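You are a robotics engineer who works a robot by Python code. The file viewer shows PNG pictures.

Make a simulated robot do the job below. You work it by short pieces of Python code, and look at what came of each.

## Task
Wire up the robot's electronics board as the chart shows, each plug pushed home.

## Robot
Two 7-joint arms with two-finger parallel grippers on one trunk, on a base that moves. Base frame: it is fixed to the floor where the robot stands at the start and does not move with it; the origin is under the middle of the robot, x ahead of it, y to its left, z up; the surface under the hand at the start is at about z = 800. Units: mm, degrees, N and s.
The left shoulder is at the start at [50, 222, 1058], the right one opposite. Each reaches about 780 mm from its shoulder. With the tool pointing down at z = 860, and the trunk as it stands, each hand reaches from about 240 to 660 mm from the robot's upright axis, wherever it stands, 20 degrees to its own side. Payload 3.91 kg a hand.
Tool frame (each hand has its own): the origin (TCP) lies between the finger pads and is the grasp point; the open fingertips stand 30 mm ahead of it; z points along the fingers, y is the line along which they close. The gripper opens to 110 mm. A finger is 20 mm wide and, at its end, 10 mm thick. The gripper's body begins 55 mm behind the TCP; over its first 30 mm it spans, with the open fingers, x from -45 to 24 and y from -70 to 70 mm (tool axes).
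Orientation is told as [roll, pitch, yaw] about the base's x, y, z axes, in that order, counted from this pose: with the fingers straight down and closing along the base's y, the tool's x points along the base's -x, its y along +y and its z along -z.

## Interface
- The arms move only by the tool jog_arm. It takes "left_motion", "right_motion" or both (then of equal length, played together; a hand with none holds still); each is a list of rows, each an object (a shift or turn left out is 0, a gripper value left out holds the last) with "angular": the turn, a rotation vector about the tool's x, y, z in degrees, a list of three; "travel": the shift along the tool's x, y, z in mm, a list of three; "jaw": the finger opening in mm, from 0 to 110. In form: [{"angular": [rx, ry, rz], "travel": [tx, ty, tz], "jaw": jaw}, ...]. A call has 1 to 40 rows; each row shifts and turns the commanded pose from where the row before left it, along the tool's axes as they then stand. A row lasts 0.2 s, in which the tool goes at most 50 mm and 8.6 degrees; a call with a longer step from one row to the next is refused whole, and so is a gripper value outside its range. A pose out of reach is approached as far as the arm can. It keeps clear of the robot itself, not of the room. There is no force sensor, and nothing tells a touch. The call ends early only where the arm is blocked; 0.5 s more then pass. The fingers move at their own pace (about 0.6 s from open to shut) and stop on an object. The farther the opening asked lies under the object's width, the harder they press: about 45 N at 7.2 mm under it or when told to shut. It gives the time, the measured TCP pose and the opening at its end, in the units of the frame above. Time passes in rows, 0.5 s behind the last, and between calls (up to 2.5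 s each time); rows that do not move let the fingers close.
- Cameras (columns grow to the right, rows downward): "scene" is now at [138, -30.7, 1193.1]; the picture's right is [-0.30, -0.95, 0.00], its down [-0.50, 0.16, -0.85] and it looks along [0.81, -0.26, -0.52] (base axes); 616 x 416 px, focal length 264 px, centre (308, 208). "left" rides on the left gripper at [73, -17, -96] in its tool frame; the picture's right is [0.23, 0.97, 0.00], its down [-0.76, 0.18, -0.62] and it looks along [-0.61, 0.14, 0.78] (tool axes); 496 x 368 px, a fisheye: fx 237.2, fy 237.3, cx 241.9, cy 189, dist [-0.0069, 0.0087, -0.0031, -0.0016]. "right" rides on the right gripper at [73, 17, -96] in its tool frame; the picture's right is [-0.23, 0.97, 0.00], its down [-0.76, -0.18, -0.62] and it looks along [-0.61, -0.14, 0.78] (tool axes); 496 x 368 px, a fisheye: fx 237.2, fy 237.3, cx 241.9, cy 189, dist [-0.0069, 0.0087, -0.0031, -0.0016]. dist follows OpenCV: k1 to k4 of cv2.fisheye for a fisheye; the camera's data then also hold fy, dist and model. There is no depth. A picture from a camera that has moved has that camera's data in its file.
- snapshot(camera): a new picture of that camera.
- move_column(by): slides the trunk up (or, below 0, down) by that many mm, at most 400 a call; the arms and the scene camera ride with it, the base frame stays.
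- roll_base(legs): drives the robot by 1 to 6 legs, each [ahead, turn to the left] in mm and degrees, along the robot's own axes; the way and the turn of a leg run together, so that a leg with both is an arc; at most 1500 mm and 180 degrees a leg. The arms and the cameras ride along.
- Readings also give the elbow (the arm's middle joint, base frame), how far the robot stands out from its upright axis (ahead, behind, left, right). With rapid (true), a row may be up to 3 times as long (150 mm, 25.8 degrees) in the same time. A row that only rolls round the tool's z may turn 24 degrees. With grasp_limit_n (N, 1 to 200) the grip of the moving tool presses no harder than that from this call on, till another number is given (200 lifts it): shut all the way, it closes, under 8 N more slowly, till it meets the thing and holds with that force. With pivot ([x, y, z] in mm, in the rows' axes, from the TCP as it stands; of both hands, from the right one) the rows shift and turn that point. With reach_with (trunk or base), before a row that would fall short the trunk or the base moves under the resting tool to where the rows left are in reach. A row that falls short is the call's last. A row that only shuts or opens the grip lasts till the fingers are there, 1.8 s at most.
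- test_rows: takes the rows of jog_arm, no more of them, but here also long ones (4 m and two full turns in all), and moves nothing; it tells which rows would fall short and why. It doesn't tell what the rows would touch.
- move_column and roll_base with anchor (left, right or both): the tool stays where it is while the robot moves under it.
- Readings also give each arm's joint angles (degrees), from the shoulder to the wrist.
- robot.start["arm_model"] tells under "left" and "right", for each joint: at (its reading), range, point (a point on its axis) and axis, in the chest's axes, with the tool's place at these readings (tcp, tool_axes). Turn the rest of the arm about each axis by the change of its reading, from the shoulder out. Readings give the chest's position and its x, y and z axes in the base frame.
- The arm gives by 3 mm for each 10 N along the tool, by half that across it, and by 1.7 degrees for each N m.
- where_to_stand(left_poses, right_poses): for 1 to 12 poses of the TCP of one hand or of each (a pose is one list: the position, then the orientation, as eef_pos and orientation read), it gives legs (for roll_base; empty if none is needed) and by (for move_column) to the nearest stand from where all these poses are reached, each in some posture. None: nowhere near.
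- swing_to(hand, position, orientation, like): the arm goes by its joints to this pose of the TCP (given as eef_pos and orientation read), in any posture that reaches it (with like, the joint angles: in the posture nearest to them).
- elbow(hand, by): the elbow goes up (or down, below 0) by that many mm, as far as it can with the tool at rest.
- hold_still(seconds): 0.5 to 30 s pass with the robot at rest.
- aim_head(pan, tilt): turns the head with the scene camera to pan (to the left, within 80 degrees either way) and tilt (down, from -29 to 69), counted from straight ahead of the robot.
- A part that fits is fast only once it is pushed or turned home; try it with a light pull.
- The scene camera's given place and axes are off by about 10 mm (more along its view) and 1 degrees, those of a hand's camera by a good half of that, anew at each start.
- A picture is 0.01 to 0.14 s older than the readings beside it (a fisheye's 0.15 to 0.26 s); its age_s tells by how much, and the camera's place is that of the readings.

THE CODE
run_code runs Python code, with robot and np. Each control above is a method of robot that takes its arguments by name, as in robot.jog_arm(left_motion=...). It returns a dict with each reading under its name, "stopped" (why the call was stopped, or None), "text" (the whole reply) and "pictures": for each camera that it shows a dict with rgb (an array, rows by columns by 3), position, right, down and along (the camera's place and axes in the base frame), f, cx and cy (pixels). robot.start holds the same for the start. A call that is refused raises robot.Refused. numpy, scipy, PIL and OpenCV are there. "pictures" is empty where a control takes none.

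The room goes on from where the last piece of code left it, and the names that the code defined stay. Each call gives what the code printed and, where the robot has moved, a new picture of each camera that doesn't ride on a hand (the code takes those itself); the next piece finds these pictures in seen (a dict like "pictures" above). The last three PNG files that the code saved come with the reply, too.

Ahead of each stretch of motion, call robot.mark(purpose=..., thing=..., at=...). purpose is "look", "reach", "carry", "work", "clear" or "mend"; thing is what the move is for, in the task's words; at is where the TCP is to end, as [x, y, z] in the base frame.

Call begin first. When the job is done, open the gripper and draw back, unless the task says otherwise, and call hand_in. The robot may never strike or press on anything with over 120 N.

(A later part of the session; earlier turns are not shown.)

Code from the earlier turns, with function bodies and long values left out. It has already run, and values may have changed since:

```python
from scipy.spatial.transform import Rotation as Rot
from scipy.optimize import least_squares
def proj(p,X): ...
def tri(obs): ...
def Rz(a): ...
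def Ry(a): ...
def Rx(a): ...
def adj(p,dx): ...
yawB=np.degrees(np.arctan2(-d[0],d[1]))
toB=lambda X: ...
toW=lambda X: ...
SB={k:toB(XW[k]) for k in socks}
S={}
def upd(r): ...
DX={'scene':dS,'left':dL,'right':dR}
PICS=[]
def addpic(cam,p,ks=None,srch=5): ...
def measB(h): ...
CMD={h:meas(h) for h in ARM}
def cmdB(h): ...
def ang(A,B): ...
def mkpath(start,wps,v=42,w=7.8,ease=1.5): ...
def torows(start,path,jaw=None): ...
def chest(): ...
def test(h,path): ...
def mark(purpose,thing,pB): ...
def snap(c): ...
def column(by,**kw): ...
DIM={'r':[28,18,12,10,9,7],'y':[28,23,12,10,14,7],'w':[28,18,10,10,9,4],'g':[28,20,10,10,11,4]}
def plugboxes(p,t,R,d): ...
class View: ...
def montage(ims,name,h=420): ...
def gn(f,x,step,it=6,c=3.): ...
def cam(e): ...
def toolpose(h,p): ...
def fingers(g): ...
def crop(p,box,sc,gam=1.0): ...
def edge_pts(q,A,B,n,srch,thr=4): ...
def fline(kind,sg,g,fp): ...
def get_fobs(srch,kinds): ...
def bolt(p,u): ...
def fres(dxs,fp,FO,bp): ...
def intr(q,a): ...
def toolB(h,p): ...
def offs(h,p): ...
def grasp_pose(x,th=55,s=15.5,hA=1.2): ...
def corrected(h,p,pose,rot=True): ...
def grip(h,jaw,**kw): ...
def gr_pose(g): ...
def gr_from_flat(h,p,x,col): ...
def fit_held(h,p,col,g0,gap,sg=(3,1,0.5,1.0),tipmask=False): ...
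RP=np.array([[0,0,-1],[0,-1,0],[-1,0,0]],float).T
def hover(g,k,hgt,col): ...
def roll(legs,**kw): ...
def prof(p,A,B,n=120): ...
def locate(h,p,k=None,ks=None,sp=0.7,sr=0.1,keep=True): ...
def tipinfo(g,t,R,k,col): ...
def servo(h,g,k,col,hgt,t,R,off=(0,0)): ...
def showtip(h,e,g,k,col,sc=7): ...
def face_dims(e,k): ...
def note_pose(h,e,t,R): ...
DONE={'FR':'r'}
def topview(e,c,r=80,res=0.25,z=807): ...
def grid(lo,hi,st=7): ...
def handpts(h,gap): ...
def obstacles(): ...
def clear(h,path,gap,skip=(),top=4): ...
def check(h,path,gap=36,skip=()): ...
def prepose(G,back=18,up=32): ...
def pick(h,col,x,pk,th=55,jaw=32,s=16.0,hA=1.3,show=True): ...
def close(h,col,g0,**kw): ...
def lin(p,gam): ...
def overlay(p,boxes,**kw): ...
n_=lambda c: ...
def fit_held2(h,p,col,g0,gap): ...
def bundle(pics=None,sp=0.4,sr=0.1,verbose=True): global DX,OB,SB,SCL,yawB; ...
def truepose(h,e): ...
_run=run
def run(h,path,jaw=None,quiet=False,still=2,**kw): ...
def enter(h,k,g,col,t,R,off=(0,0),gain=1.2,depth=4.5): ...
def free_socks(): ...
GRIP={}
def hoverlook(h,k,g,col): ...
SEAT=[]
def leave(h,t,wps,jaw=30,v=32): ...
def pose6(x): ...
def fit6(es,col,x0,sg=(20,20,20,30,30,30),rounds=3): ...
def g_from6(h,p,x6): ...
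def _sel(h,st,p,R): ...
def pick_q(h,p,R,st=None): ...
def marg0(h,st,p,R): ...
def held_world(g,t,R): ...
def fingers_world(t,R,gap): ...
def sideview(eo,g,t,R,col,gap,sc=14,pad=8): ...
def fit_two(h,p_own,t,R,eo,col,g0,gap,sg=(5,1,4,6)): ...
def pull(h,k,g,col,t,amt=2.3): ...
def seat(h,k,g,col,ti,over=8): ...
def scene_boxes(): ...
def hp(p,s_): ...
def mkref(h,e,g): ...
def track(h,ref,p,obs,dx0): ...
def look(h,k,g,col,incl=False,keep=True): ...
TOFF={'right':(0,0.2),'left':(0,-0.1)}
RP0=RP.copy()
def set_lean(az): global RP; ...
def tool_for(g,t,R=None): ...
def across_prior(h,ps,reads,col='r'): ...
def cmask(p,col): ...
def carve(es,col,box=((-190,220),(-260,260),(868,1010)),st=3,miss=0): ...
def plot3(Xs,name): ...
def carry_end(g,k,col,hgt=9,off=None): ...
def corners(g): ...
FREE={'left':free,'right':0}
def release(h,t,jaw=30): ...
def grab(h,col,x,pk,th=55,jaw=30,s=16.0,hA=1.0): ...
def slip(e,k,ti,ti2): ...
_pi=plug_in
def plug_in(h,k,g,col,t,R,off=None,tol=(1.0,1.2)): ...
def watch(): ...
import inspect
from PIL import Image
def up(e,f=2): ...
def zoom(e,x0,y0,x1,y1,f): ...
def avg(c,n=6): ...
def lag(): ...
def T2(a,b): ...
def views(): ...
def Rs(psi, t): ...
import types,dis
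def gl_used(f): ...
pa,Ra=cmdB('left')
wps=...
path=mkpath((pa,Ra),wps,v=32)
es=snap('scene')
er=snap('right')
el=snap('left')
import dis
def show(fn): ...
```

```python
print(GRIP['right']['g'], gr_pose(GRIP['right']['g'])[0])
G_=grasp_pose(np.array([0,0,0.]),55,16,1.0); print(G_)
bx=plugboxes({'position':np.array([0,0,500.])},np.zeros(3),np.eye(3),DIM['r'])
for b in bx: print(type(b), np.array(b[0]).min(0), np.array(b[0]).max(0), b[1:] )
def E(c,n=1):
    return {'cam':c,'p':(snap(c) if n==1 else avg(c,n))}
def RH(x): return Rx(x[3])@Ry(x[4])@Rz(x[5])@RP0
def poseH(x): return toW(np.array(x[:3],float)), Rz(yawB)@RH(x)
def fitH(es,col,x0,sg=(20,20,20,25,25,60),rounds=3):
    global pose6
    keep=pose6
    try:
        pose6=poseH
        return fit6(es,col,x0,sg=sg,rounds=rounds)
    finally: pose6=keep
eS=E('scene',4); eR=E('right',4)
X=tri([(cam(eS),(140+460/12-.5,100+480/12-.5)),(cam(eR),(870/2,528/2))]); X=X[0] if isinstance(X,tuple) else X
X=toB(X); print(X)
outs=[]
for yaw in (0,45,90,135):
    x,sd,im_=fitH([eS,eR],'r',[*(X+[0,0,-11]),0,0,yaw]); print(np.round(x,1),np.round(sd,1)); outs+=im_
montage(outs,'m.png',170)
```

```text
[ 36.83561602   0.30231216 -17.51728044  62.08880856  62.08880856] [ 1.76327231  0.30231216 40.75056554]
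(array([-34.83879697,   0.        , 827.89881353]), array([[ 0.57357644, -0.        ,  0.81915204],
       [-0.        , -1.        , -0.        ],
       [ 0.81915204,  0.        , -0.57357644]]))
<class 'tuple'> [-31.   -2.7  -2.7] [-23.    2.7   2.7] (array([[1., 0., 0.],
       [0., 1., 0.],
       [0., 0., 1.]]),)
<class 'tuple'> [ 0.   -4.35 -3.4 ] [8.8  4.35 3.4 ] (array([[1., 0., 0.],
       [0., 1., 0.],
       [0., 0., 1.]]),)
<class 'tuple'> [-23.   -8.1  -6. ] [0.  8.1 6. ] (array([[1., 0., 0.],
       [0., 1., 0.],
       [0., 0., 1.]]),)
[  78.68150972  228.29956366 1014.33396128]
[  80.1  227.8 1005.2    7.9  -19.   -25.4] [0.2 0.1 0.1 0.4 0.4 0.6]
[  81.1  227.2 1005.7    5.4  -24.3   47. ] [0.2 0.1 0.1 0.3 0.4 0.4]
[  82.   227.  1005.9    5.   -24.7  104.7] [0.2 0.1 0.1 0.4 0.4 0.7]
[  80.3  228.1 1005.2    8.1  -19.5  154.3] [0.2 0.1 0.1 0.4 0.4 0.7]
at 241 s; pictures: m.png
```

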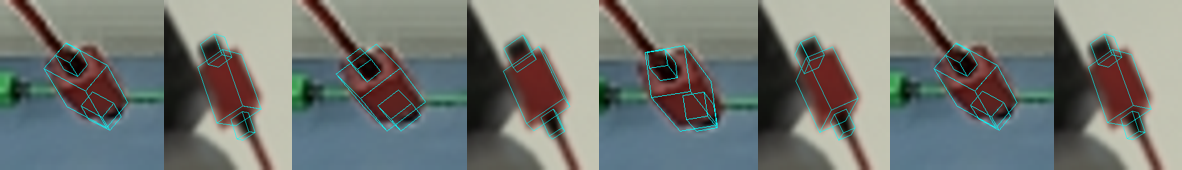

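```python
def rmsH(es,col,x):
    out=[]
    for e in es:
        cm=cam(e); bx=plugboxes(cm,*poseH(x),DIM[col])
        V=View(e['cam'],cm,bx)
        out.append(float(np.sqrt(np.mean(V.res(bx)**2))))
    return out
show(View.res)
try:
    for yaw in (0,45,90):
        x,sd,im_=fitH([eS,eR],'r',[*(X+[0,0,-11]),0,0,yaw]); print(np.round(x,1),rmsH([eS,eR],'r',x))
except Exception as ex:
    import traceback; traceback.print_exc()
from PIL import ImageDraw
def zoomc(e,Xb,r=14,f=20,x=None,col='r',pose=None):
    cm=cam(e); c=np.array(proj(cm,toW(np.array(Xb,float)))).ravel(); x0=int(c[0])-r; y0=int(c[1])-r
    im=Image.fromarray(e['p']['rgb']).crop((x0,y0,x0+2*r,y0+2*r)).resize((2*r*f,2*r*f),Image.BICUBIC)
    if x is not None or pose is not None:
        t_,R_=poseH(x) if pose is None else pose
        dr=ImageDraw.Draw(im); dm=DIM[col]
        for lo,hi in [((-dm[0],-dm[1]/2,-dm[2]/2),(0,dm[1]/2,dm[2]/2)),((0,-dm[4]/2,-dm[5]/2),(dm[3],dm[4]/2,dm[5]/2))]:
            P_=np.array([[a,b,c_] for a in (lo[0],hi[0]) for b in (lo[1],hi[1]) for c_ in (lo[2],hi[2])])
            uv=(np.array(proj(cm,P_@R_.T+t_))-[x0-.5,y0-.5])*f
            for i in range(8):
                for b in (1,2,4):
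                    if not i&b: dr.line([tuple(uv[i]),tuple(uv[i|b])],fill=(0,255,255))
    return np.array(im)
row=[zoomc(eS,X,10,16)];row2=[zoomc(eR,X,16,10)]
for yaw in (0,45,90):
    x,sd,im_=fitH([eS,eR],'r',[*(X+[0,0,-11]),0,0,yaw]); row.append(zoomc(eS,X,10,16,x)); row2.append(zoomc(eR,X,16,10,x))
Image.fromarray(np.vstack([np.hstack(row),np.hstack(row2)])).save('m.png')
```

```text
res ('s', 'boxes', 'p', 'img') ('render', 'p', 'roi', 'sig', 'm', 'T', 'I', 'sum', 'bg', 'len', 'np', 'kron', 'eye', 'linalg', 'solve', 'copy', 'ravel') [None, 1, 6, 0.16666666666666666, 0.3, 0.0001, 8]
[  80.1  227.8 1005.2    7.9  -19.   -25.4] [2.6675157471426134, 2.164689989431635]
[  81.1  227.2 1005.7    5.4  -24.3   47. ] [2.5679830753783093, 2.4708642406831203]
[  82.   227.  1005.9    5.   -24.7  104.7] [2.5764846577105667, 2.408264439781133]
at 241 s; pictures: m.png
```

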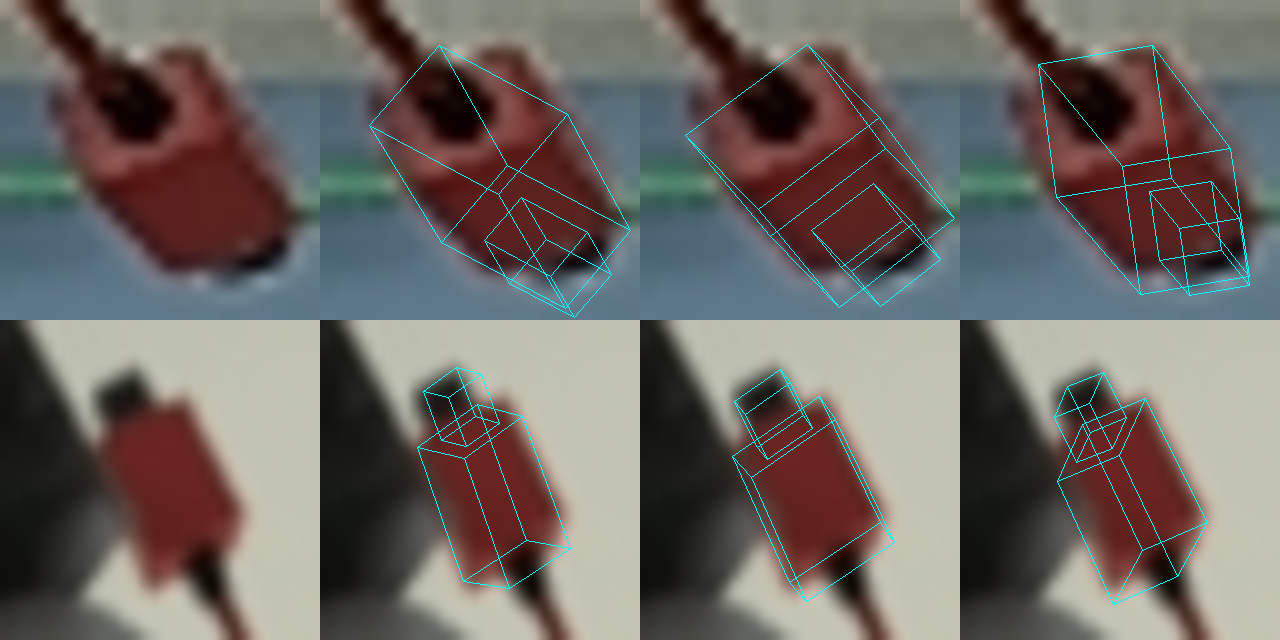

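```python
show(_run); show(torows); show(run); show(mkpath); show(test); show(grip); show(corrected); show(column); show(roll)
pa,Ra=cmdB('right'); rows=torows('right',mkpath((pa,Ra),[(pa+[0,0,30],Ra)]),None) if False else None
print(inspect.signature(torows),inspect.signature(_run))
```

```text
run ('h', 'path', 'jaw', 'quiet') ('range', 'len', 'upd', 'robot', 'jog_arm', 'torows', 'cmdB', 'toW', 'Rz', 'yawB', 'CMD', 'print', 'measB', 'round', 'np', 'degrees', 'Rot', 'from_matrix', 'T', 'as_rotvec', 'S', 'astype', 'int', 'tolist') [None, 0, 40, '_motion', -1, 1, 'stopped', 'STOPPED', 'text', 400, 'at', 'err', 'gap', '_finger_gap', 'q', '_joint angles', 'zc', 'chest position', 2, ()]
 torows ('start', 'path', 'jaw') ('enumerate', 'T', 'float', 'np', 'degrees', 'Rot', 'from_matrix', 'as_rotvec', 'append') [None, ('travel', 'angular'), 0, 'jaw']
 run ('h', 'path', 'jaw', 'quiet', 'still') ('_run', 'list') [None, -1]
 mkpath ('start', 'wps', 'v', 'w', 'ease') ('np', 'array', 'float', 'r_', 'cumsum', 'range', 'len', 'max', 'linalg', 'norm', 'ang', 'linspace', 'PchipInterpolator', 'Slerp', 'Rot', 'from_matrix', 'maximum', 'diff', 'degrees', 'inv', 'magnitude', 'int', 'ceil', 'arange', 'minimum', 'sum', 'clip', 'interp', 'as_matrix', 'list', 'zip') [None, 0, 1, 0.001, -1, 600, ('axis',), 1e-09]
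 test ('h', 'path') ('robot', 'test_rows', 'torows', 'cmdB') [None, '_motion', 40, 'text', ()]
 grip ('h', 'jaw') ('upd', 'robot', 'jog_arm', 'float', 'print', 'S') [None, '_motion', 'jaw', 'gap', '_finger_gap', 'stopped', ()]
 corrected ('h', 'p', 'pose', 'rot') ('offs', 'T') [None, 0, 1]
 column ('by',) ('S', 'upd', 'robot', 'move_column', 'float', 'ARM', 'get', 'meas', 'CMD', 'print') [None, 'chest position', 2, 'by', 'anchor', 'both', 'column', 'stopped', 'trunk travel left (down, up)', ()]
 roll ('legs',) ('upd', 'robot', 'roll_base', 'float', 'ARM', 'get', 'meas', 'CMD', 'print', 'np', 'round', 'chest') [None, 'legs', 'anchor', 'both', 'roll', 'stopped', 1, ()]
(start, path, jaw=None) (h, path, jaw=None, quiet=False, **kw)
at 241 s; pictures: none, as the robot has not moved
```

```python
def run2(pL,pR,jL=None,jR=None,still=2,dL=0,dR=0,quiet=False):
    P_={'left':[cmdB('left')]*dL+list(pL),'right':[cmdB('right')]*dR+list(pR)}
    n=max(len(P_['left']),len(P_['right']))+still
    for hh in P_:
        if not P_[hh]: P_[hh]=[cmdB(hh)]
        P_[hh]+= [P_[hh][-1]]*(n-len(P_[hh]))
    for i in range(0,n,40):
        a=P_['left'][i:i+40]; b=P_['right'][i:i+40]
        r=robot.jog_arm(left_motion=torows(cmdB('left'),a,jL),right_motion=torows(cmdB('right'),b,jR)); upd(r)
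        CMD['left']=(toW(a[-1][0]),Rz(yawB)@a[-1][1]); CMD['right']=(toW(b[-1][0]),Rz(yawB)@b[-1][1])
        if r['stopped'] or 'out of reach' in r['text'] or 'short' in r['text'][:300]: print('STOPPED',r['stopped'],r['text'][:500]); break
    if not quiet:
        for hh in ('left','right'):
            m,Rm=measB(hh); c,Rc=cmdB(hh)
            print(hh,'at',m.round(1),'err',(m-c).round(1),np.degrees(Rot.from_matrix(Rm@Rc.T).as_rotvec()).round(1),'gap',S[hh+'_finger_gap'],'q',np.round(S[hh+'_joint angles']).astype(int).tolist())
def test2(pL,pR):
    P_={'left':list(pL),'right':list(pR)}; n=max(map(len,P_.values()))
    for hh in P_:
        if not P_[hh]: P_[hh]=[cmdB(hh)]
        P_[hh]+= [P_[hh][-1]]*(n-len(P_[hh]))
    return robot.test_rows(left_motion=torows(cmdB('left'),P_['left'][:40]),right_motion=torows(cmdB('right'),P_['right'][:40]))['text'][:500]
GM=np.array([34.8,0,-16.5,55,55])
def graspH(x,g=GM):
    gp,Rg=gr_pose(g); Rt=RH(x)@Rg.T
    return np.array(x[:3],float)-Rt@gp,Rt
def azt(R): 
    z=R[:,2]; return np.degrees(np.arctan2(z[1],z[0])).round(0), np.degrees(np.arccos(-z[2])).round(0)
xT=np.array([81,227,1005.5,5,-22,47.]); offT=xT[:3]-cmdB('left')[0]; print(offT)
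for Tp in [(0,30,1000),(-20,60,990),(0,60,990),(20,30,1010)]:
    x=xT.copy(); x[:3]=Tp; G=graspH(x); pre=(G[0]-70*G[1][:,2],G[1])
    print(Tp,G[0].round(0),azt(G[1]),pre[0].round(0))
    pR=mkpath(cmdB('right'),[pre,G],v=35); check('right',pR)
    pL=mkpath(cmdB('left'),[(np.array(Tp)-offT,cmdB('left')[1])],v=25); check('left',pL)
```

```text
[  11.   -73.  -324.5]
(0, 30, 1000) [ -23.   16. 1027.] (np.float64(35.0), np.float64(55.0)) [ -70.  -17. 1067.]
11 rows; margin -1 | every row is in reach | [('finger', 'fuse', 94.9, 0), ('finger', 'BAT', 95.5, 0), ('finger', 'bat', 106.4, 0), ('finger', 'hub', 110.0, 0)]
11 rows; margin 5 | every row is in reach | [('body', 'back', 267.4, 0), ('wrist', 'back', 283.4, 0), ('finger', 'back', 299.4, 0), ('cam', 'back', 328.4, 0)]
(-20, 60, 990) [ -43.   46. 1017.] (np.float64(35.0), np.float64(55.0)) [ -90.   13. 1057.]
11 rows; margin 0 | every row is in reach | [('finger', 'fuse', 94.8, 0), ('finger', 'BAT', 95.4, 0), ('finger', 'bat', 106.2, 0), ('finger', 'hub', 110.0, 0)]
10 rows; margin 6 | every row is in reach | [('body', 'back', 268.8, 0), ('wrist', 'back', 284.8, 0), ('finger', 'back', 300.8, 0), ('cam', 'back', 329.8, 0)]
(0, 60, 990) [ -23.   46. 1017.] (np.float64(35.0), np.float64(55.0)) [ -70.   13. 1057.]
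11 rows; margin 2 | every row is in reach | [('finger', 'fuse', 94.8, 0), ('finger', 'BAT', 95.4, 0), ('finger', 'bat', 106.2, 0), ('finger', 'hub', 109.9, 0)]
10 rows; margin 6 | every row is in reach | [('body', 'back', 267.9, 0), ('wrist', 'back', 283.9, 0), ('finger', 'back', 299.9, 0), ('cam', 'back', 328.9, 0)]
(20, 30, 1010) [  -3.   16. 1037.] (np.float64(35.0), np.float64(55.0)) [ -50.  -17. 1077.]
11 rows; margin 1 | every row is in reach | [('finger', 'fuse', 95.0, 0), ('finger', 'BAT', 95.7, 0), ('finger', 'bat', 106.5, 0), ('finger', 'hub', 110.1, 0)]
10 rows; margin 5 | every row is in reach | [('body', 'back', 266.9, 0), ('wrist', 'back', 282.9, 0), ('finger', 'back', 298.9, 0), ('cam', 'back', 327.9, 0)]
at 241 s; pictures: scene
```

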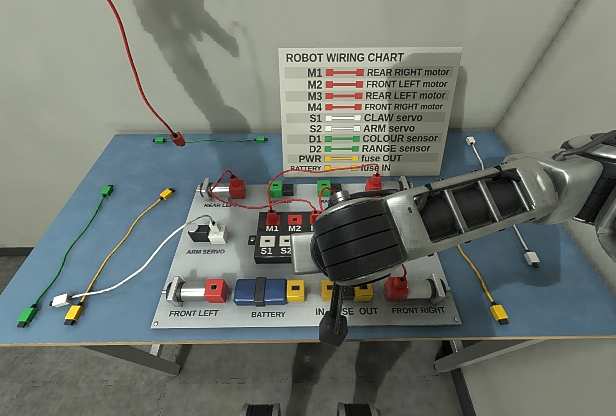

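```python
for Tp in [(40,60,990),(60,80,990),(70,50,990),(70,110,990),(80,150,990)]:
    x=xT.copy(); x[:3]=Tp; G=graspH(x); pre=(G[0]-70*G[1][:,2],G[1])
    print(Tp,G[0].round(0),azt(G[1]),pre[0].round(0), marg0('right',chest(),*pre), marg0('right',chest(),*G))
    pR=mkpath(cmdB('right'),[pre,G],v=35); check('right',pR)
    pL=mkpath(cmdB('left'),[(np.array(Tp)-offT,cmdB('left')[1])],v=25); check('left',pL)
```

```text
(40, 60, 990) [  17.   46. 1017.] (np.float64(35.0), np.float64(55.0)) [ -30.   13. 1057.] 11 26
11 rows; margin 5 | every row is in reach | [('finger', 'fuse', 94.7, 0), ('finger', 'BAT', 95.3, 0), ('finger', 'bat', 106.1, 0), ('finger', 'hub', 109.0, 0)]
9 rows; margin 5 | every row is in reach | [('body', 'back', 266.2, 0), ('wrist', 'back', 282.2, 0), ('finger', 'back', 298.2, 0), ('cam', 'back', 327.2, 0)]
(60, 80, 990) [  37.   66. 1017.] (np.float64(35.0), np.float64(55.0)) [ -10.   33. 1057.] 17 32
11 rows; margin 8 | every row is in reach | [('finger', 'fuse', 94.4, 0), ('finger', 'BAT', 94.8, 0), ('finger', 'bat', 105.3, 0), ('finger', 'hub', 108.1, 0)]
8 rows; margin 5 | every row is in reach | [('body', 'back', 265.3, 0), ('wrist', 'back', 281.3, 0), ('finger', 'back', 297.3, 0), ('cam', 'back', 326.3, 0)]
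(70, 50, 990) [  47.   36. 1017.] (np.float64(35.0), np.float64(55.0)) [  -0.    3. 1057.] 16 30
11 rows; margin 8 | every row is in reach | [('finger', 'fuse', 94.3, 0), ('finger', 'BAT', 94.9, 0), ('finger', 'bat', 105.7, 0), ('finger', 'hub', 107.7, 0)]
9 rows; margin 5 | every row is in reach | [('body', 'back', 264.6, 0), ('wrist', 'back', 280.6, 0), ('finger', 'back', 296.6, 0), ('cam', 'back', 325.6, 0)]
(70, 110, 990) [  47.   96. 1017.] (np.float64(35.0), np.float64(55.0)) [  -0.   63. 1057.] 23 37
11 rows; margin 10 | every row is in reach | [('finger', 'fuse', 93.9, 0), ('finger', 'BAT', 94.1, 0), ('finger', 'bat', 104.1, 0), ('finger', 'hub', 107.4, 0)]
7 rows; margin 5 | every row is in reach | [('body', 'back', 264.8, 0), ('wrist', 'back', 280.8, 0), ('finger', 'back', 296.8, 0), ('cam', 'back', 325.8, 0)]
(80, 150, 990) [  57.  136. 1017.] (np.float64(35.0), np.float64(55.0)) [  10.  103. 1057.] 31 30
11 rows; margin 11 | every row is in reach | [('finger', 'fuse', 93.2, 0), ('finger', 'BAT', 93.2, 0), ('finger', 'bat', 102.6, 0), ('finger', 'hub', 106.5, 0)]
5 rows; margin 5 | every row is in reach | [('body', 'back', 264.1, 0), ('wrist', 'back', 280.1, 0), ('finger', 'back', 296.1, 0), ('cam', 'back', 325.1, 0)]
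at 241 s; pictures: scene
```

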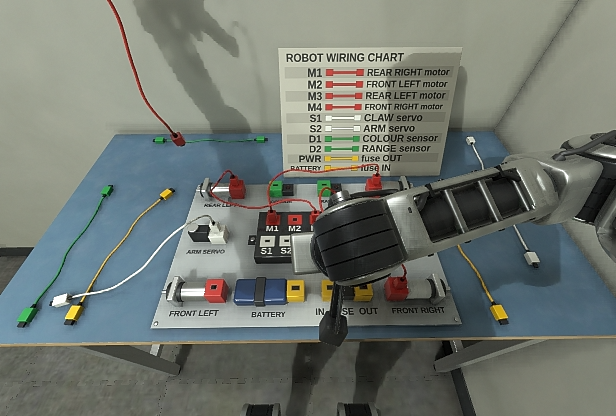

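```python
Tp=np.array([65,100,995.]); x=xT.copy(); x[:3]=Tp; G=graspH(x); pre=(G[0]-80*G[1][:,2],G[1])
pR=mkpath(cmdB('right'),[pre],v=28); pL=mkpath(cmdB('left'),[(Tp-offT,cmdB('left')[1])],v=16,ease=3)
print(len(pL),len(pR),test2(pL,pR))
mark('reach','free plug of the red cable for M2',pre[0])
run2(pL,pR,jR=44)
robot.hold_still(seconds=1.0)
e1=E('right'); s1=E('scene')
Image.fromarray(up(e1['p'],2)).save('a_right.png'); Image.fromarray(up(s1['p'],2)).save('a_scene.png')
```

```text
12 9 every row is in reach
left at [  56.9  173.1 1320.9] err [2.9 0.1 1.4] [-0.   0.5 -0.2] gap 12.0 q [117, 40, -83, 64, 136, -97, -50]
right at [ -12.9   49.3 1065.6] err [-0.9  1.5 -2.2] [-0.4 -0.1  0.2] gap 43.7 q [87, 24, -93, 125, 32, -69, 62]
at 245 s; pictures: scene, a_right.png, a_scene.png
```

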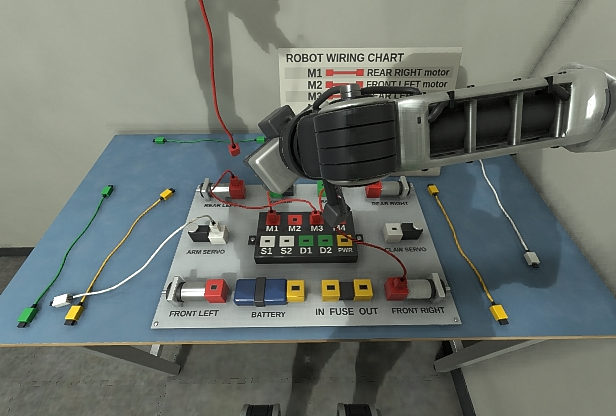

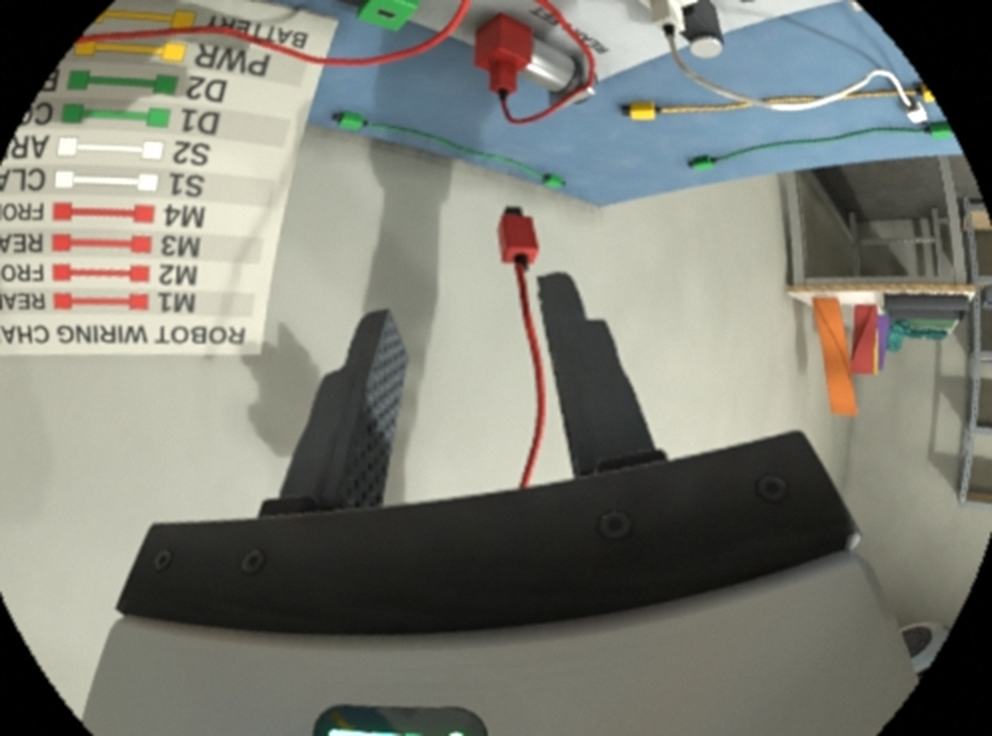

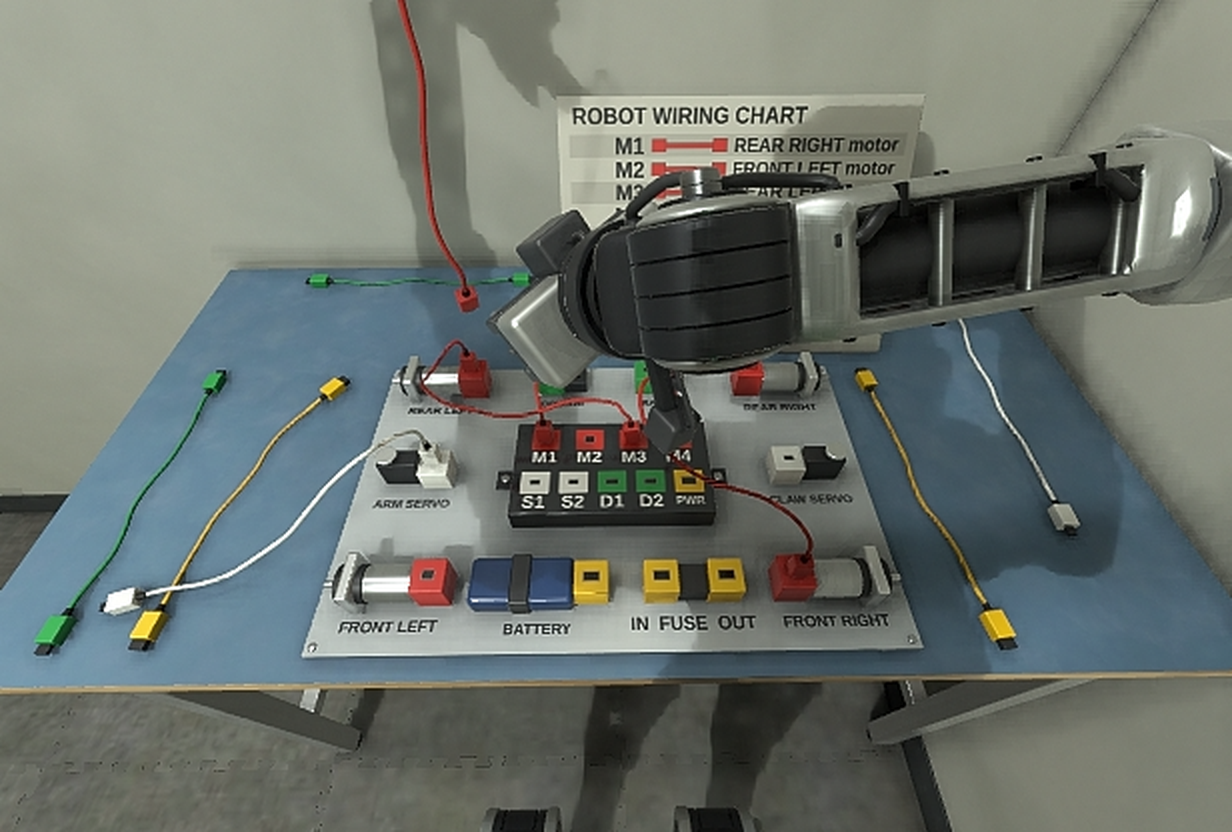

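```python
def refine(e,ks=None,sp=4,sr=0.5):
    ks=ks or free_socks()
    addpic(e['cam'],e['p'],ks,srch=4); pc=PICS.pop(); ob=pc['obs']
    Xw=np.array([toW(np.array(SB[k])) for k in ob]); U=np.array(list(ob.values()))
    sc=0.2
    def f_(d): return np.r_[((proj(adj(e['p'],DX[e['cam']]+d),Xw)-U)/sc).ravel(), d[:3]/sp, d[3:]/sr]
    r=least_squares(f_,np.zeros(6),loss='soft_l1',f_scale=2)
    e['dx']=r.x
    print('refine',list(ob),r.x.round(2),'rms px',np.sqrt(np.mean((r.fun[:-6]*sc)**2)).round(2))
    return e
show(adj); print(DX['scene'],free_socks())
s2=E('scene'); e2=E('right')
refine(s2,['M2','S1','S2','D1','D2','FL','BAT','IN','OUT','CLAW'])
x0=[*Tp,5,-22,47]
for s_,e_ in((s1,e1),(s2,e2)):
    s_['dx']=s2['dx']
    X=tri([(cam(s_),(233.5,149)),(cam(e_),(259,119))]); X=toB(X[0] if isinstance(X,tuple) else X); x0[:3]=X+[4,0,-10]
    x,sd,im_=fitH([s_,e_],'r',x0); print(X.round(1),np.round(x,1),rmsH([s_,e_],'r',x))
Image.fromarray(np.vstack([np.hstack([zoomc(s2,x[:3]+[-4,0,10],10,20),zoomc(s2,x[:3]+[-4,0,10],10,20,x)]),np.hstack([zoomc(e2,x[:3]+[-4,0,10],25,8),zoomc(e2,x[:3]+[-4,0,10],25,8,x)])])).save('m.png')
```

```text
adj ('p', 'dx') ('dict', 'camR', 'Rot', 'from_rotvec', 'np', 'radians', 'as_matrix', 'T') [None, 3, 6, 'position', 'right', 'down', 'along']
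[-1.50650105 -1.73692648 -7.82971651  0.18645601  0.36847421  0.48653759] ['OUT', 'IN', 'BAT', 'FL', 'CLAW', 'PWR', 'D2', 'D1', 'S2', 'S1', 'M2', 'RANGE', 'COL']
refine ['M2', 'S1', 'S2', 'D1', 'D2', 'FL', 'BAT', 'IN', 'OUT', 'CLAW'] [-1.27  0.68  0.41  0.07  0.12 -0.08] rms px 0.05
[  63.8  129.6 1002.8] [ 68.6 132.6 992.9  14.8 -27.4  34.8] [1.8722230070728407, 1.4283142781393638]
[  63.9  129.6 1002.8] [  64.7  135.  1002.9   33.1  -32.3   26.9] [1.8232532489284405, 1.7331421666218625]
at 247 s; pictures: m.png
```

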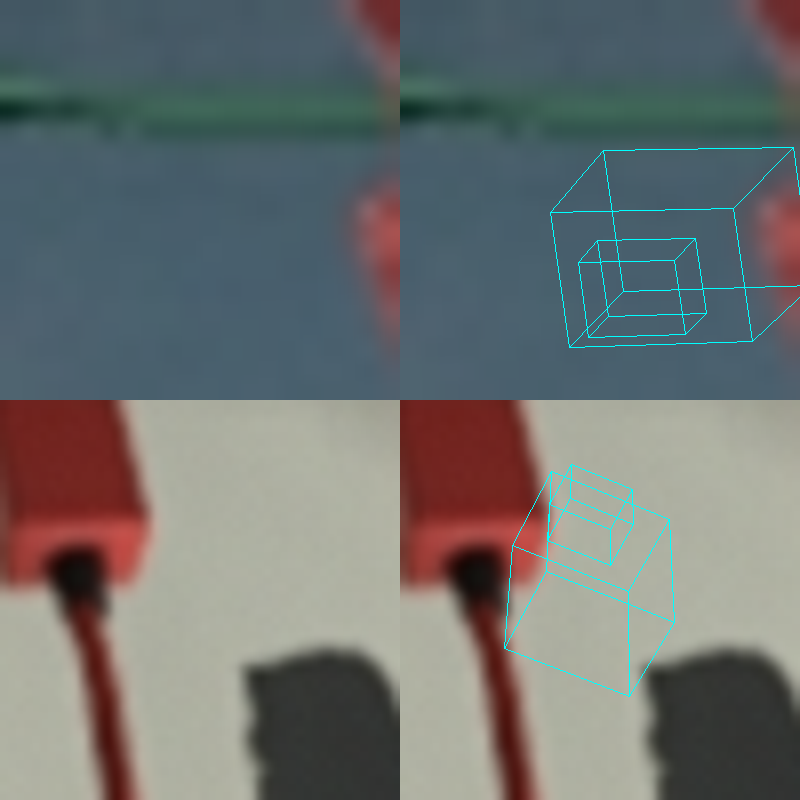

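```python
from scipy import ndimage as ndi
def colmask(rgb,col):
    a=rgb.astype(float); r,g_,b=a[...,0],a[...,1],a[...,2]
    if col[0]=='r': return (r>1.6*g_)&(r>1.6*b)&(r>50)
    if col[0]=='g': return (g_>1.35*r)&(g_>1.2*b)&(g_>45)
    if col[0]=='y': return (r>1.7*b)&(g_>1.4*b)&(r>70)&(r>g_*0.95)
    return (a.min(-1)>170)
def blob(e,col,Xb,rad=40):
    cm=cam(e); c=np.array(proj(cm,toW(np.array(Xb,float)))).ravel()
    dist=np.linalg.norm(toW(np.array(Xb,float))-cm['position']); mm=dist/cm['f']
    m=colmask(e['p']['rgb'],col); k=max(3,int(round(6/mm))|1)
    m=ndi.binary_opening(m,np.ones((k,k))); L,n=ndi.label(m)
    if n==0: return None
    cs=np.array(ndi.center_of_mass(m,L,range(1,n+1)))[:,::-1]; dd=np.linalg.norm(cs-c,axis=1)*mm
    i=dd.argmin()
    return cs[i] if dd[i]<rad else None
def where(es,col,Xb,rad=45):
    ob=[(cam(e),blob(e,col,Xb,rad)) for e in es]
    X=tri(ob); return toB(X[0] if isinstance(X,tuple) else X)
for i in range(6):
    s3=E('scene'); e3=E('right'); s3['dx']=s2['dx']
    print(where([s3,e3],'r',Tp+[0,5,10]).round(1), blob(e3,'r',Tp+[0,5,10]).round(1))
    robot.hold_still(seconds=0.5)
```

```text
[ 66.5 115.1 999.2] [245.2 113.8]
[ 67.2 113.8 998.3] [243.8 112.8]
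[ 66.6 113.3 998.7] [243.3 113.1]
[ 67.  113.4 998.4] [243.1 113.1]
[ 66.9 113.3 998.5] [243.1 113.1]
[ 67.  113.4 998.4] [243.1 113.1]
at 250 s; pictures: scene
```

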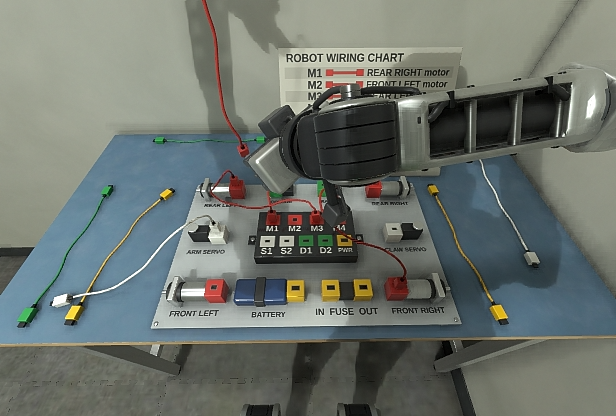

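```python
s3=E('scene',3); e3=E('right',3); s3['dx']=s2['dx']
X=where([s3,e3],'r',Tp+[0,5,10])
for yaw in (25,50):
    x,sd,im_=fitH([s3,e3],'r',[*(X+[4,0,-10]),5,-22,yaw]); print(X.round(1),np.round(x,1),np.round(sd,1),rmsH([s3,e3],'r',x))
Image.fromarray(np.vstack([np.hstack([zoomc(s3,X,10,20),zoomc(s3,X,10,20,x)]),np.hstack([zoomc(e3,X,25,8),zoomc(e3,X,25,8,x)])])).save('m.png')
G=graspH(x); print(G[0],azt(G[1]), ang(G[1],cmdB('right')[1]))
print(toolB('right',e3['p'])[0], measB('right')[0], truepose('right',e3)[0])
```

```text
[ 66.6 113.3 998.7] [ 69.7 113.6 990.5   8.3 -27.1  32.2] [0.1 0.1 0.1 0.2 0.2 0.4] [2.234568501939745, 1.2395142543094897]
[ 66.6 113.3 998.7] [ 68.5 113.5 990.7   8.9 -25.6  50.1] [0.1 0.1 0.1 0.2 0.2 0.4] [2.4075647917014598, 1.9149669176352666]
[  43.8690877    96.84952448 1015.21124578] (np.float64(37.0), np.float64(60.0)) 5.3138355761216
[ -12.84377069   49.37844477 1066.46005275] [ -12.91641701   49.32949095 1065.6       ] [ -12.84377069   49.37844477 1066.46005275]
at 250 s; pictures: m.png
```

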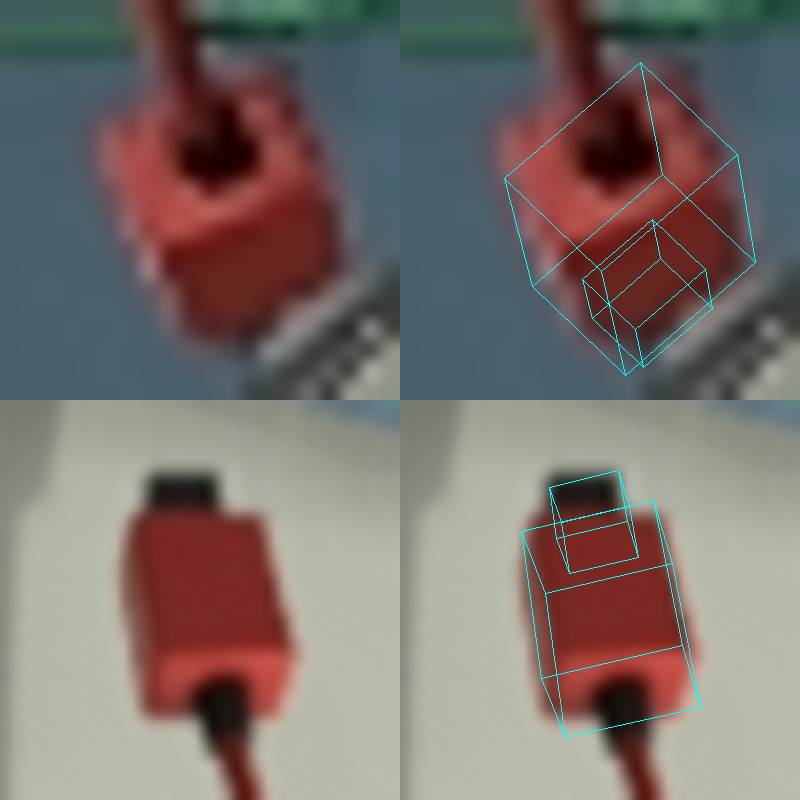

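```python
x=np.array([69.7,113.6,990.5,8.3,-27.1,32.2])
for it in range(4):
    x,sd,im_=fitH([s3,e3],'r',x); print(np.round(x,1),rmsH([s3,e3],'r',x))
Image.fromarray(np.vstack([np.hstack([zoomc(s3,X,10,20),zoomc(s3,X,10,20,x)]),np.hstack([zoomc(e3,X,25,8),zoomc(e3,X,25,8,x)])])).save('m.png')
G=graspH(x); print(G[0],azt(G[1]), ang(G[1],cmdB('right')[1]), marg0('right',chest(),*G))
```

```text
[ 69.6 113.6 990.5   8.3 -27.   32.2] [2.233319760525154, 1.2390551936587155]
[ 69.6 113.6 990.6   8.3 -27.   32.2] [2.2333127531139385, 1.2385428210285616]
[ 69.6 113.6 990.6   8.3 -27.   32.2] [2.2332650839049144, 1.2385228168789792]
[ 69.6 113.6 990.6   8.3 -27.   32.2] [2.2332546823433574, 1.238522546997076]
[  41.386505    101.32676025 1013.6774705 ] (np.float64(25.0), np.float64(63.0)) 17.19350314032226 33
at 250 s; pictures: m.png
```

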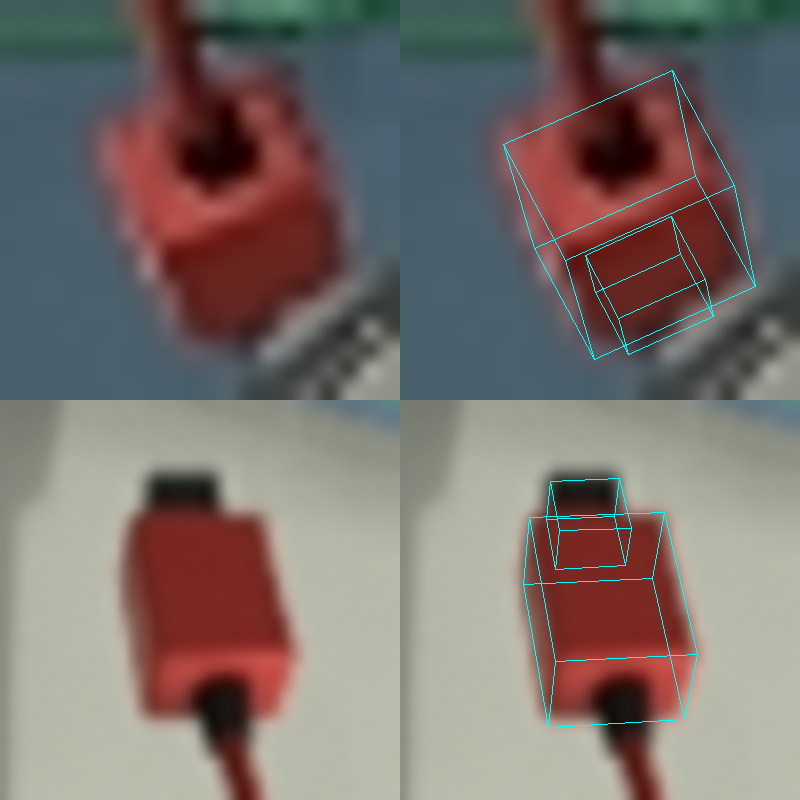

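```python
h='right'
off=truepose('right',e3)[0]-cmdB('right')[0]; print(off)
Gc=(G[0]-off,G[1])
path=mkpath(cmdB('right'),[(Gc[0]-35*G[1][:,2],G[1]),Gc],v=18,w=6)
check('right',path)
mark('reach','free plug of the red cable for M2',Gc[0])
run('right',path,jaw=36)
e4=E('right',2); s4=E('scene')
x2,sd,im_=fitH([s3,e3,e4],'r',x); print(np.round(x2,1),rmsH([s3,e3,e4],'r',x2))
x3,sd,im_=fitH([e3,e4],'r',x); print(np.round(x3,1),rmsH([s3,e3,e4],'r',x3))
def g_fromH(hh,e,x):
    t,R=truepose(hh,e); Rp=R.T@RH(x); pos=R.T@(np.array(x[:3])-t)
    pit=np.degrees(np.arctan2(Rp[2,0],Rp[0,0])); ax=gr_pose([0,0,0,pit,pit])[1]
    mis=np.degrees(Rot.from_matrix(ax.T@Rp).as_rotvec())
    return np.array([pos@ax[:,0],pos[1],pos@ax[:,2],pit,pit]),mis
print(g_fromH('right',e4,x2)); print(g_fromH('right',e4,x3))
Image.fromarray(np.hstack([zoomc(e4,X,50,6),zoomc(e4,X,50,6,x2)])).save('m.png')
```

```text
[-0.80957778  1.54979124 -1.35789906]
7 rows; margin 20 | every row is in reach | [('finger', 'plugM1', 132.0, 6), ('cam', 'hub', 135.1, 6), ('cam', 'plugM1', 137.4, 6), ('finger', 'plugRL', 137.6, 6)]
right at [  42.3  101.1 1012.6] err [ 0.1  1.3 -2.4] [-0.4  0.1  0.2] gap 35.5 q [76, 10, -96, 105, 12, -72, 77] zc 1203.0
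[ 69.1 112.4 990.3   7.7 -27.6  30.6] [2.4045399319552914, 1.7160451091693965, 1.2281218315795603]
[ 69.  112.3 990.3   7.9 -27.9  30.6] [2.2601757235794406, 1.7276985833910476, 1.220107732052152]
(array([ 35.01896098,  -0.1772788 , -16.91763985,  55.43054717,  55.43054717]), array([1.72306805, 0.00699152, 0.46492888]))
(array([ 35.04268342,  -0.18214821, -16.60060684,  55.78480927,  55.78480927]), array([1.8349624 , 0.00810742, 0.50625359]))
at 252 s; pictures: scene, m.png
```

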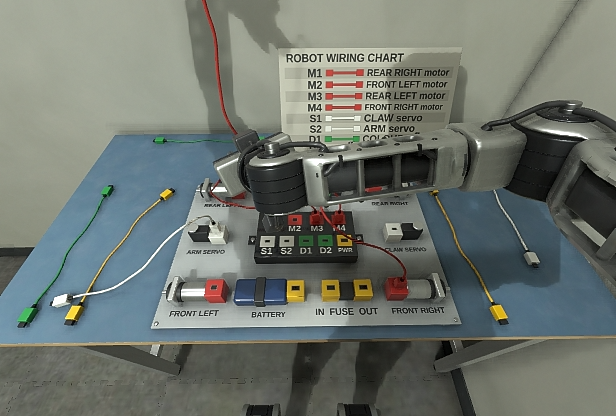

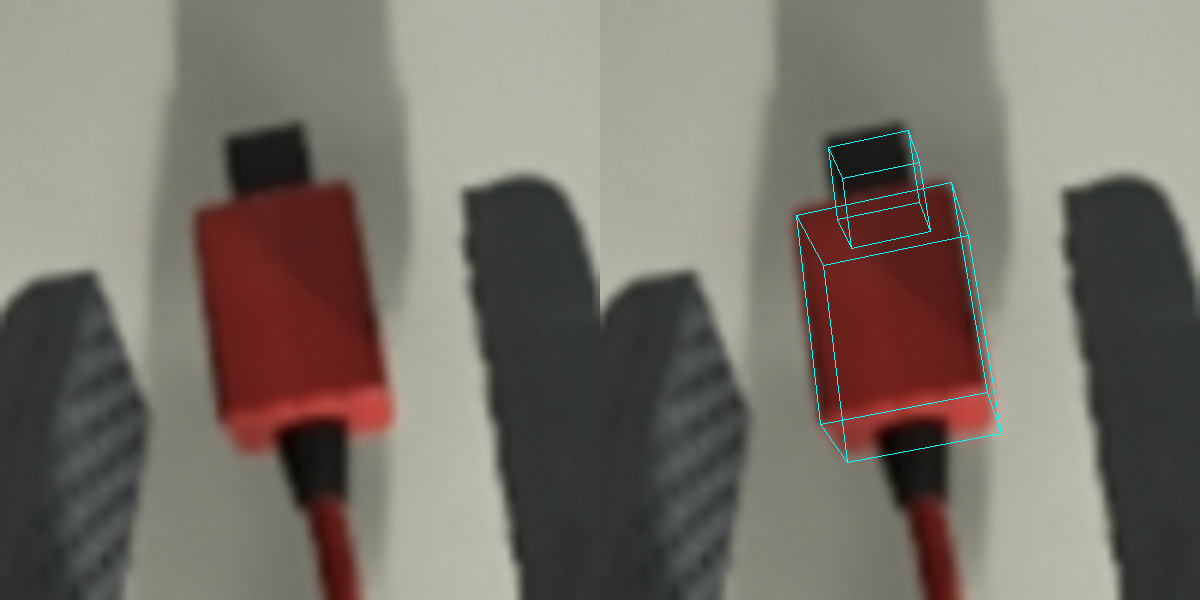

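```python
gpre=g_fromH('right',e4,x2)[0]
mark('reach','free plug of the red cable for M2',cmdB('right')[0])
grip('right',0)
robot.hold_still(seconds=0.5)
e5=E('right',2)
show(fit_held2)
gR,im_=fit_held2('right',e5['p'],'r',gpre,S['right_finger_gap'])
print(gpre.round(2),np.round(gR,2),S['right_finger_gap'])
Image.fromarray(np.hstack([zoomc(e4,X,50,6),zoomc(e5,X,50,6)])).save('m.png')
montage([im_],'m2.png',400)
```

```text
gap 15.6 None
 fit_held2 ('h', 'p', 'col', 'g0', 'gap') ('intool', 'np', 'array', 'float', 'range', 'View', 'sorted', 'm', 'render', 'boxpts', 'eye', 'roi', 'sum', 'gn', 'r_', 'overlay') [None, 'right', 1, -1, 2, 0.2, 12, -10, -30, 10, 30, 3, 0.5, 0, 0.1, 0.15, 4.0, ('c',), 8, ('pad',)]
    <lambda> ('g',) ('plugboxes', 'gr_pose', 'DIM') [None]
    <lambda> ('y',) ('res', 'np', 'r_') [None, 2]
[ 35.02  -0.18 -16.92  55.43  55.43] [ 34.09   0.48 -16.92  55.43  55.43] 15.6
at 253 s; pictures: scene, m.png, m2.png
```

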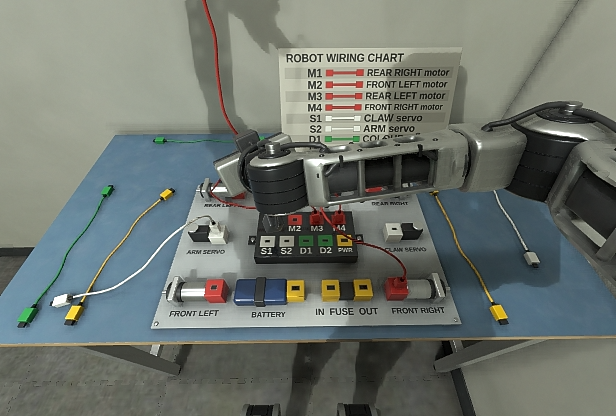

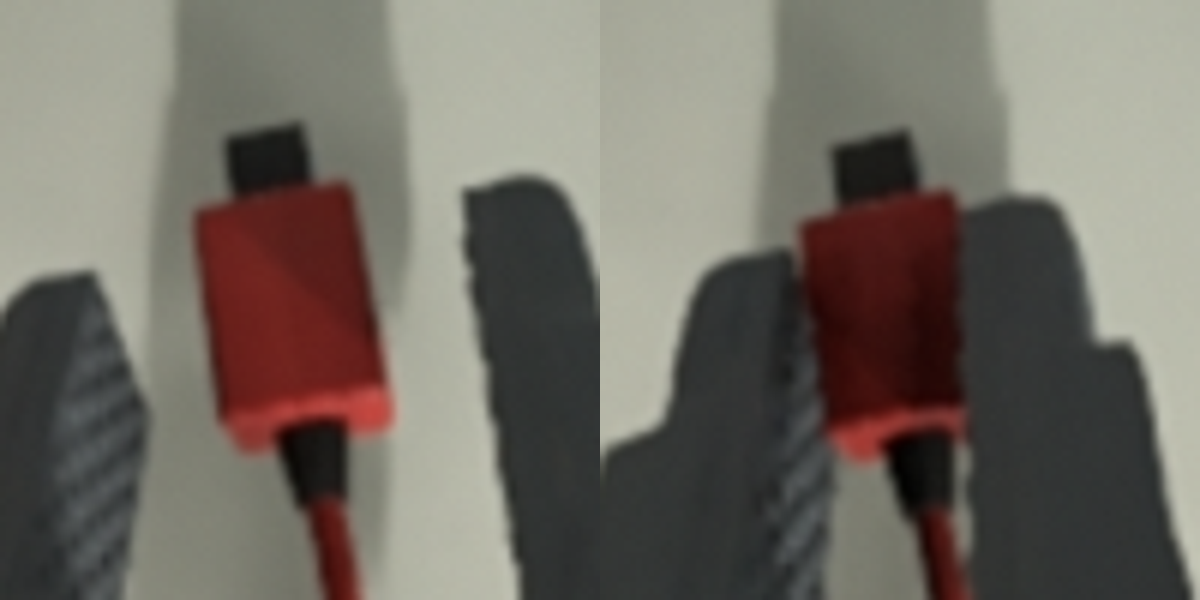

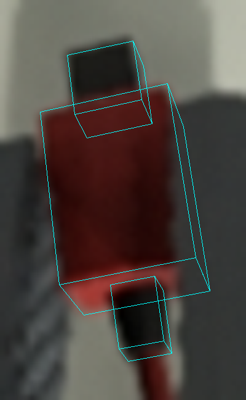

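```python
GRIP['right']={'g':np.array(gR),'col':'r'}
show(carve); show(plot3); show(plug_in); show(_pi); show(hoverlook); show(look); show(carry_end); show(release); show(leave)
print(TOFF,FREE,SEAT,DONE.keys())
```

```text
 carve ('es', 'col', 'box', 'st', 'miss') ('np', 'stack', 'meshgrid', 'arange', 'reshape', 'astype', 'float', 'zeros', 'len', 'int', 'cam', 'cmask', 'proj', 'toW', 'shape', 'bool') [None, 'indexing', 'ij', -1, 3, 0, 1]
 plot3 ('Xs', 'name') ('Image', 'new', 'ImageDraw', 'Draw', 'socks', 'SB', 'rectangle', 'text', 'line', 'str', 'range', 'int', 'np', 'clip', 'point', 'save') [None, 'RGB', (1040, 470), 'white', 300, 5, 250, 4, 'gray', ('outline',), 10, 'black', ('fill',), (850, 900, 950, 1000), 600, 470, 800, 2, 1040, 'lightgray', -150, 201, 50, 820, 455, 860, 110, 0, 1, 255, 301, 251, 821, 128, 0.7]
 plug_in ('h', 'k', 'g', 'col', 't', 'R', 'off', 'tol') ('np', 'array', 'TOFF', 'mark', 'CN', 'NAME', 'get', 'tool_for', 'SB', 'tipinfo', 'PICS', 'servo', 'run', 'look', 'range', 'abs', 'all', 'cmdB', 'r_', 'min', 'showtip', 'FREE', 'max', 'enter', 'append', 'seat', 'SEAT', 'round', 'pull', 'slip', 'print', 'montage', 'DONE') [None, 'work', 0, ' plug into ', False, 'cam', -1, 2, 4, 2.3, (0, 0, 3.5), (0, 0, 1), True, ('quiet',), 3, 0.5, 1.8, 1, 1.7, -0.3, 0.8, ('gain',), -1.2, 8, ('over',), -7.6, ('amt',), ' slip', 0.35, 'a.png', 340, 'OK', 'NOT HOME']
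 plug_in ('h', 'k', 'g', 'col', 't', 'R', 'off', 'tol') ('np', 'array', 'TOFF', 'mark', 'CN', 'NAME', 'get', 'tool_for', 'SB', 'tipinfo', 'PICS', 'servo', 'run', 'look', 'range', 'abs', 'all', 'cmdB', 'r_', 'min', 'showtip', 'FREE', 'max', 'enter', 'append', 'seat', 'SEAT', 'round', 'pull', 'montage', 'print', 'DONE') [None, 'work', 0, ' plug into ', False, 'cam', -1, 2, 4, 2.3, (0, 0, 3.5), (0, 0, 1), True, ('quiet',), 3, 0.5, 1.8, 1, 1.7, -0.3, 0.8, ('gain',), -1.2, 8, ('over',), -7.0, ('amt',), 0.4, 'a.png', 340, 'OK', 'NOT HOME']
 hoverlook ('h', 'k', 'g', 'col') ('look', 'print', 'list', 'montage', 'crop', 'showtip') [None, True, ('incl',), '  seen', 'obs', 'p', (60, 0, 440, 280), 2, 1, 'a.png', 450]
 look ('h', 'k', 'g', 'col', 'incl', 'keep') ('snap', 'locate', 'socks', 'DONE', 'mkref', 'REF', 'track', 'truepose', 'tipinfo', 'print', 'round', 'len', 'cmdB') [None, ('ks', 'keep'), -1, 0, 1, 'obs', 0.5, 'e', 'dx', 0.45, ' tip', 2, 'rot', 'n', 'trk', 'lag']
 carry_end ('g', 'k', 'col', 'hgt', 'off') ('np', 'array', 'TOFF', 'h', 'tool_for', 'SB', 'DIM') [None, 0, 1, 3, (0, 0, 18), (0, 0, 8)]
 release ('h', 't', 'jaw') ('cmdB', 'np', 'array', 'FREE', 'upd', 'robot', 'jog_arm', 'torows', 'float', 'toW', 'Rz', 'yawB', 'CMD') [None, 0, 1, 2, 0.5, '_motion', 'jaw', ()]
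 leave ('h', 't', 'wps', 'jaw', 'v') ('release', 'cmdB', 'mkpath', 'Rtool', 'check', 'run') [None, (-14, 0, 24), (-28, 0, 65), 0, 26, False, ('v',), True]
{'right': (0, 0.2), 'left': (0, -0.1)} {'left': np.float64(3.3023256989376932), 'right': 0} [('right', 'RR', array([-1.09,  0.5 , -8.72])), ('right', 'M1', array([ 0.5 ,  0.44, -8.7 ])), ('right', 'M1', array([ 0.55,  0.44, -8.81])), ('left', 'RL', array([-1.01, -0.11, -8.8 ])), ('left', 'M3', array([ 0.65, -1.07, -2.13])), ('left', 'M3', array([ 0.1 , -0.26, -9.01])), ('left', 'ARM', array([ 1.08,  0.21, -5.82]))] dict_keys(['FR', 'M4', 'RR', 'M1', 'RL', 'M3', 'ARM'])
at 253 s; pictures: none, as the robot has not moved
```

```python
eL={'cam':'left','p':el}
refine(eR,['OUT','IN','BAT','PWR','D2','D1','M2','S1'],sp=1,sr=0.3)
eS['dx']=s2['dx']
Xs=carve([eS,eR,eL],'r',box=((-20,120),(-60,110),(868,960)),st=2)
Xs=Xs[0] if isinstance(Xs,tuple) else Xs
print(Xs.shape)
for v0 in range(-30,100,10):
    q=Xs[np.abs(Xs[:,1]-v0)<=2]
    if len(q):
        L=ndi.label(np.histogram2d(q[:,0],q[:,2],bins=(np.arange(-21,122,4),np.arange(867,962,4)))[0]>0,np.ones((3,3)))
        H=np.histogram2d(q[:,0],q[:,2],bins=(np.arange(-21,122,4),np.arange(867,962,4)))[0]
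        print(v0,[ (round(-19+4*a),round(869+4*b)) for a,b in ndi.center_of_mass(H,L[0],range(1,L[1]+1))])
Image.fromarray(np.hstack([zoomc(eS,(27,24,880),40,6),zoomc(eR,(27,24,880),60,4),zoomc(eL,(27,24,880),40,6)])).save('m.png')
```

```text
refine ['OUT', 'IN', 'BAT', 'PWR', 'D2', 'D1', 'M2', 'S1'] [-0.36 -0.75  0.35 -0.02 -0.06 -0.04] rms px 0.1
(3507, 3)
-30 [(-14, 954), (17, 870), (106, 906)]
-20 [(24, 875), (116, 892)]
-10 [(17, 869), (32, 883), (116, 894)]
0 [(37, 888)]
10 [(40, 889)]
20 [(39, 890)]
30 [(38, 891)]
40 [(38, 891), (113, 898)]
50 [(38, 889), (89, 911), (109, 901)]
60 [(98, 903)]
70 [(91, 902)]
at 253 s; pictures: m.png
```

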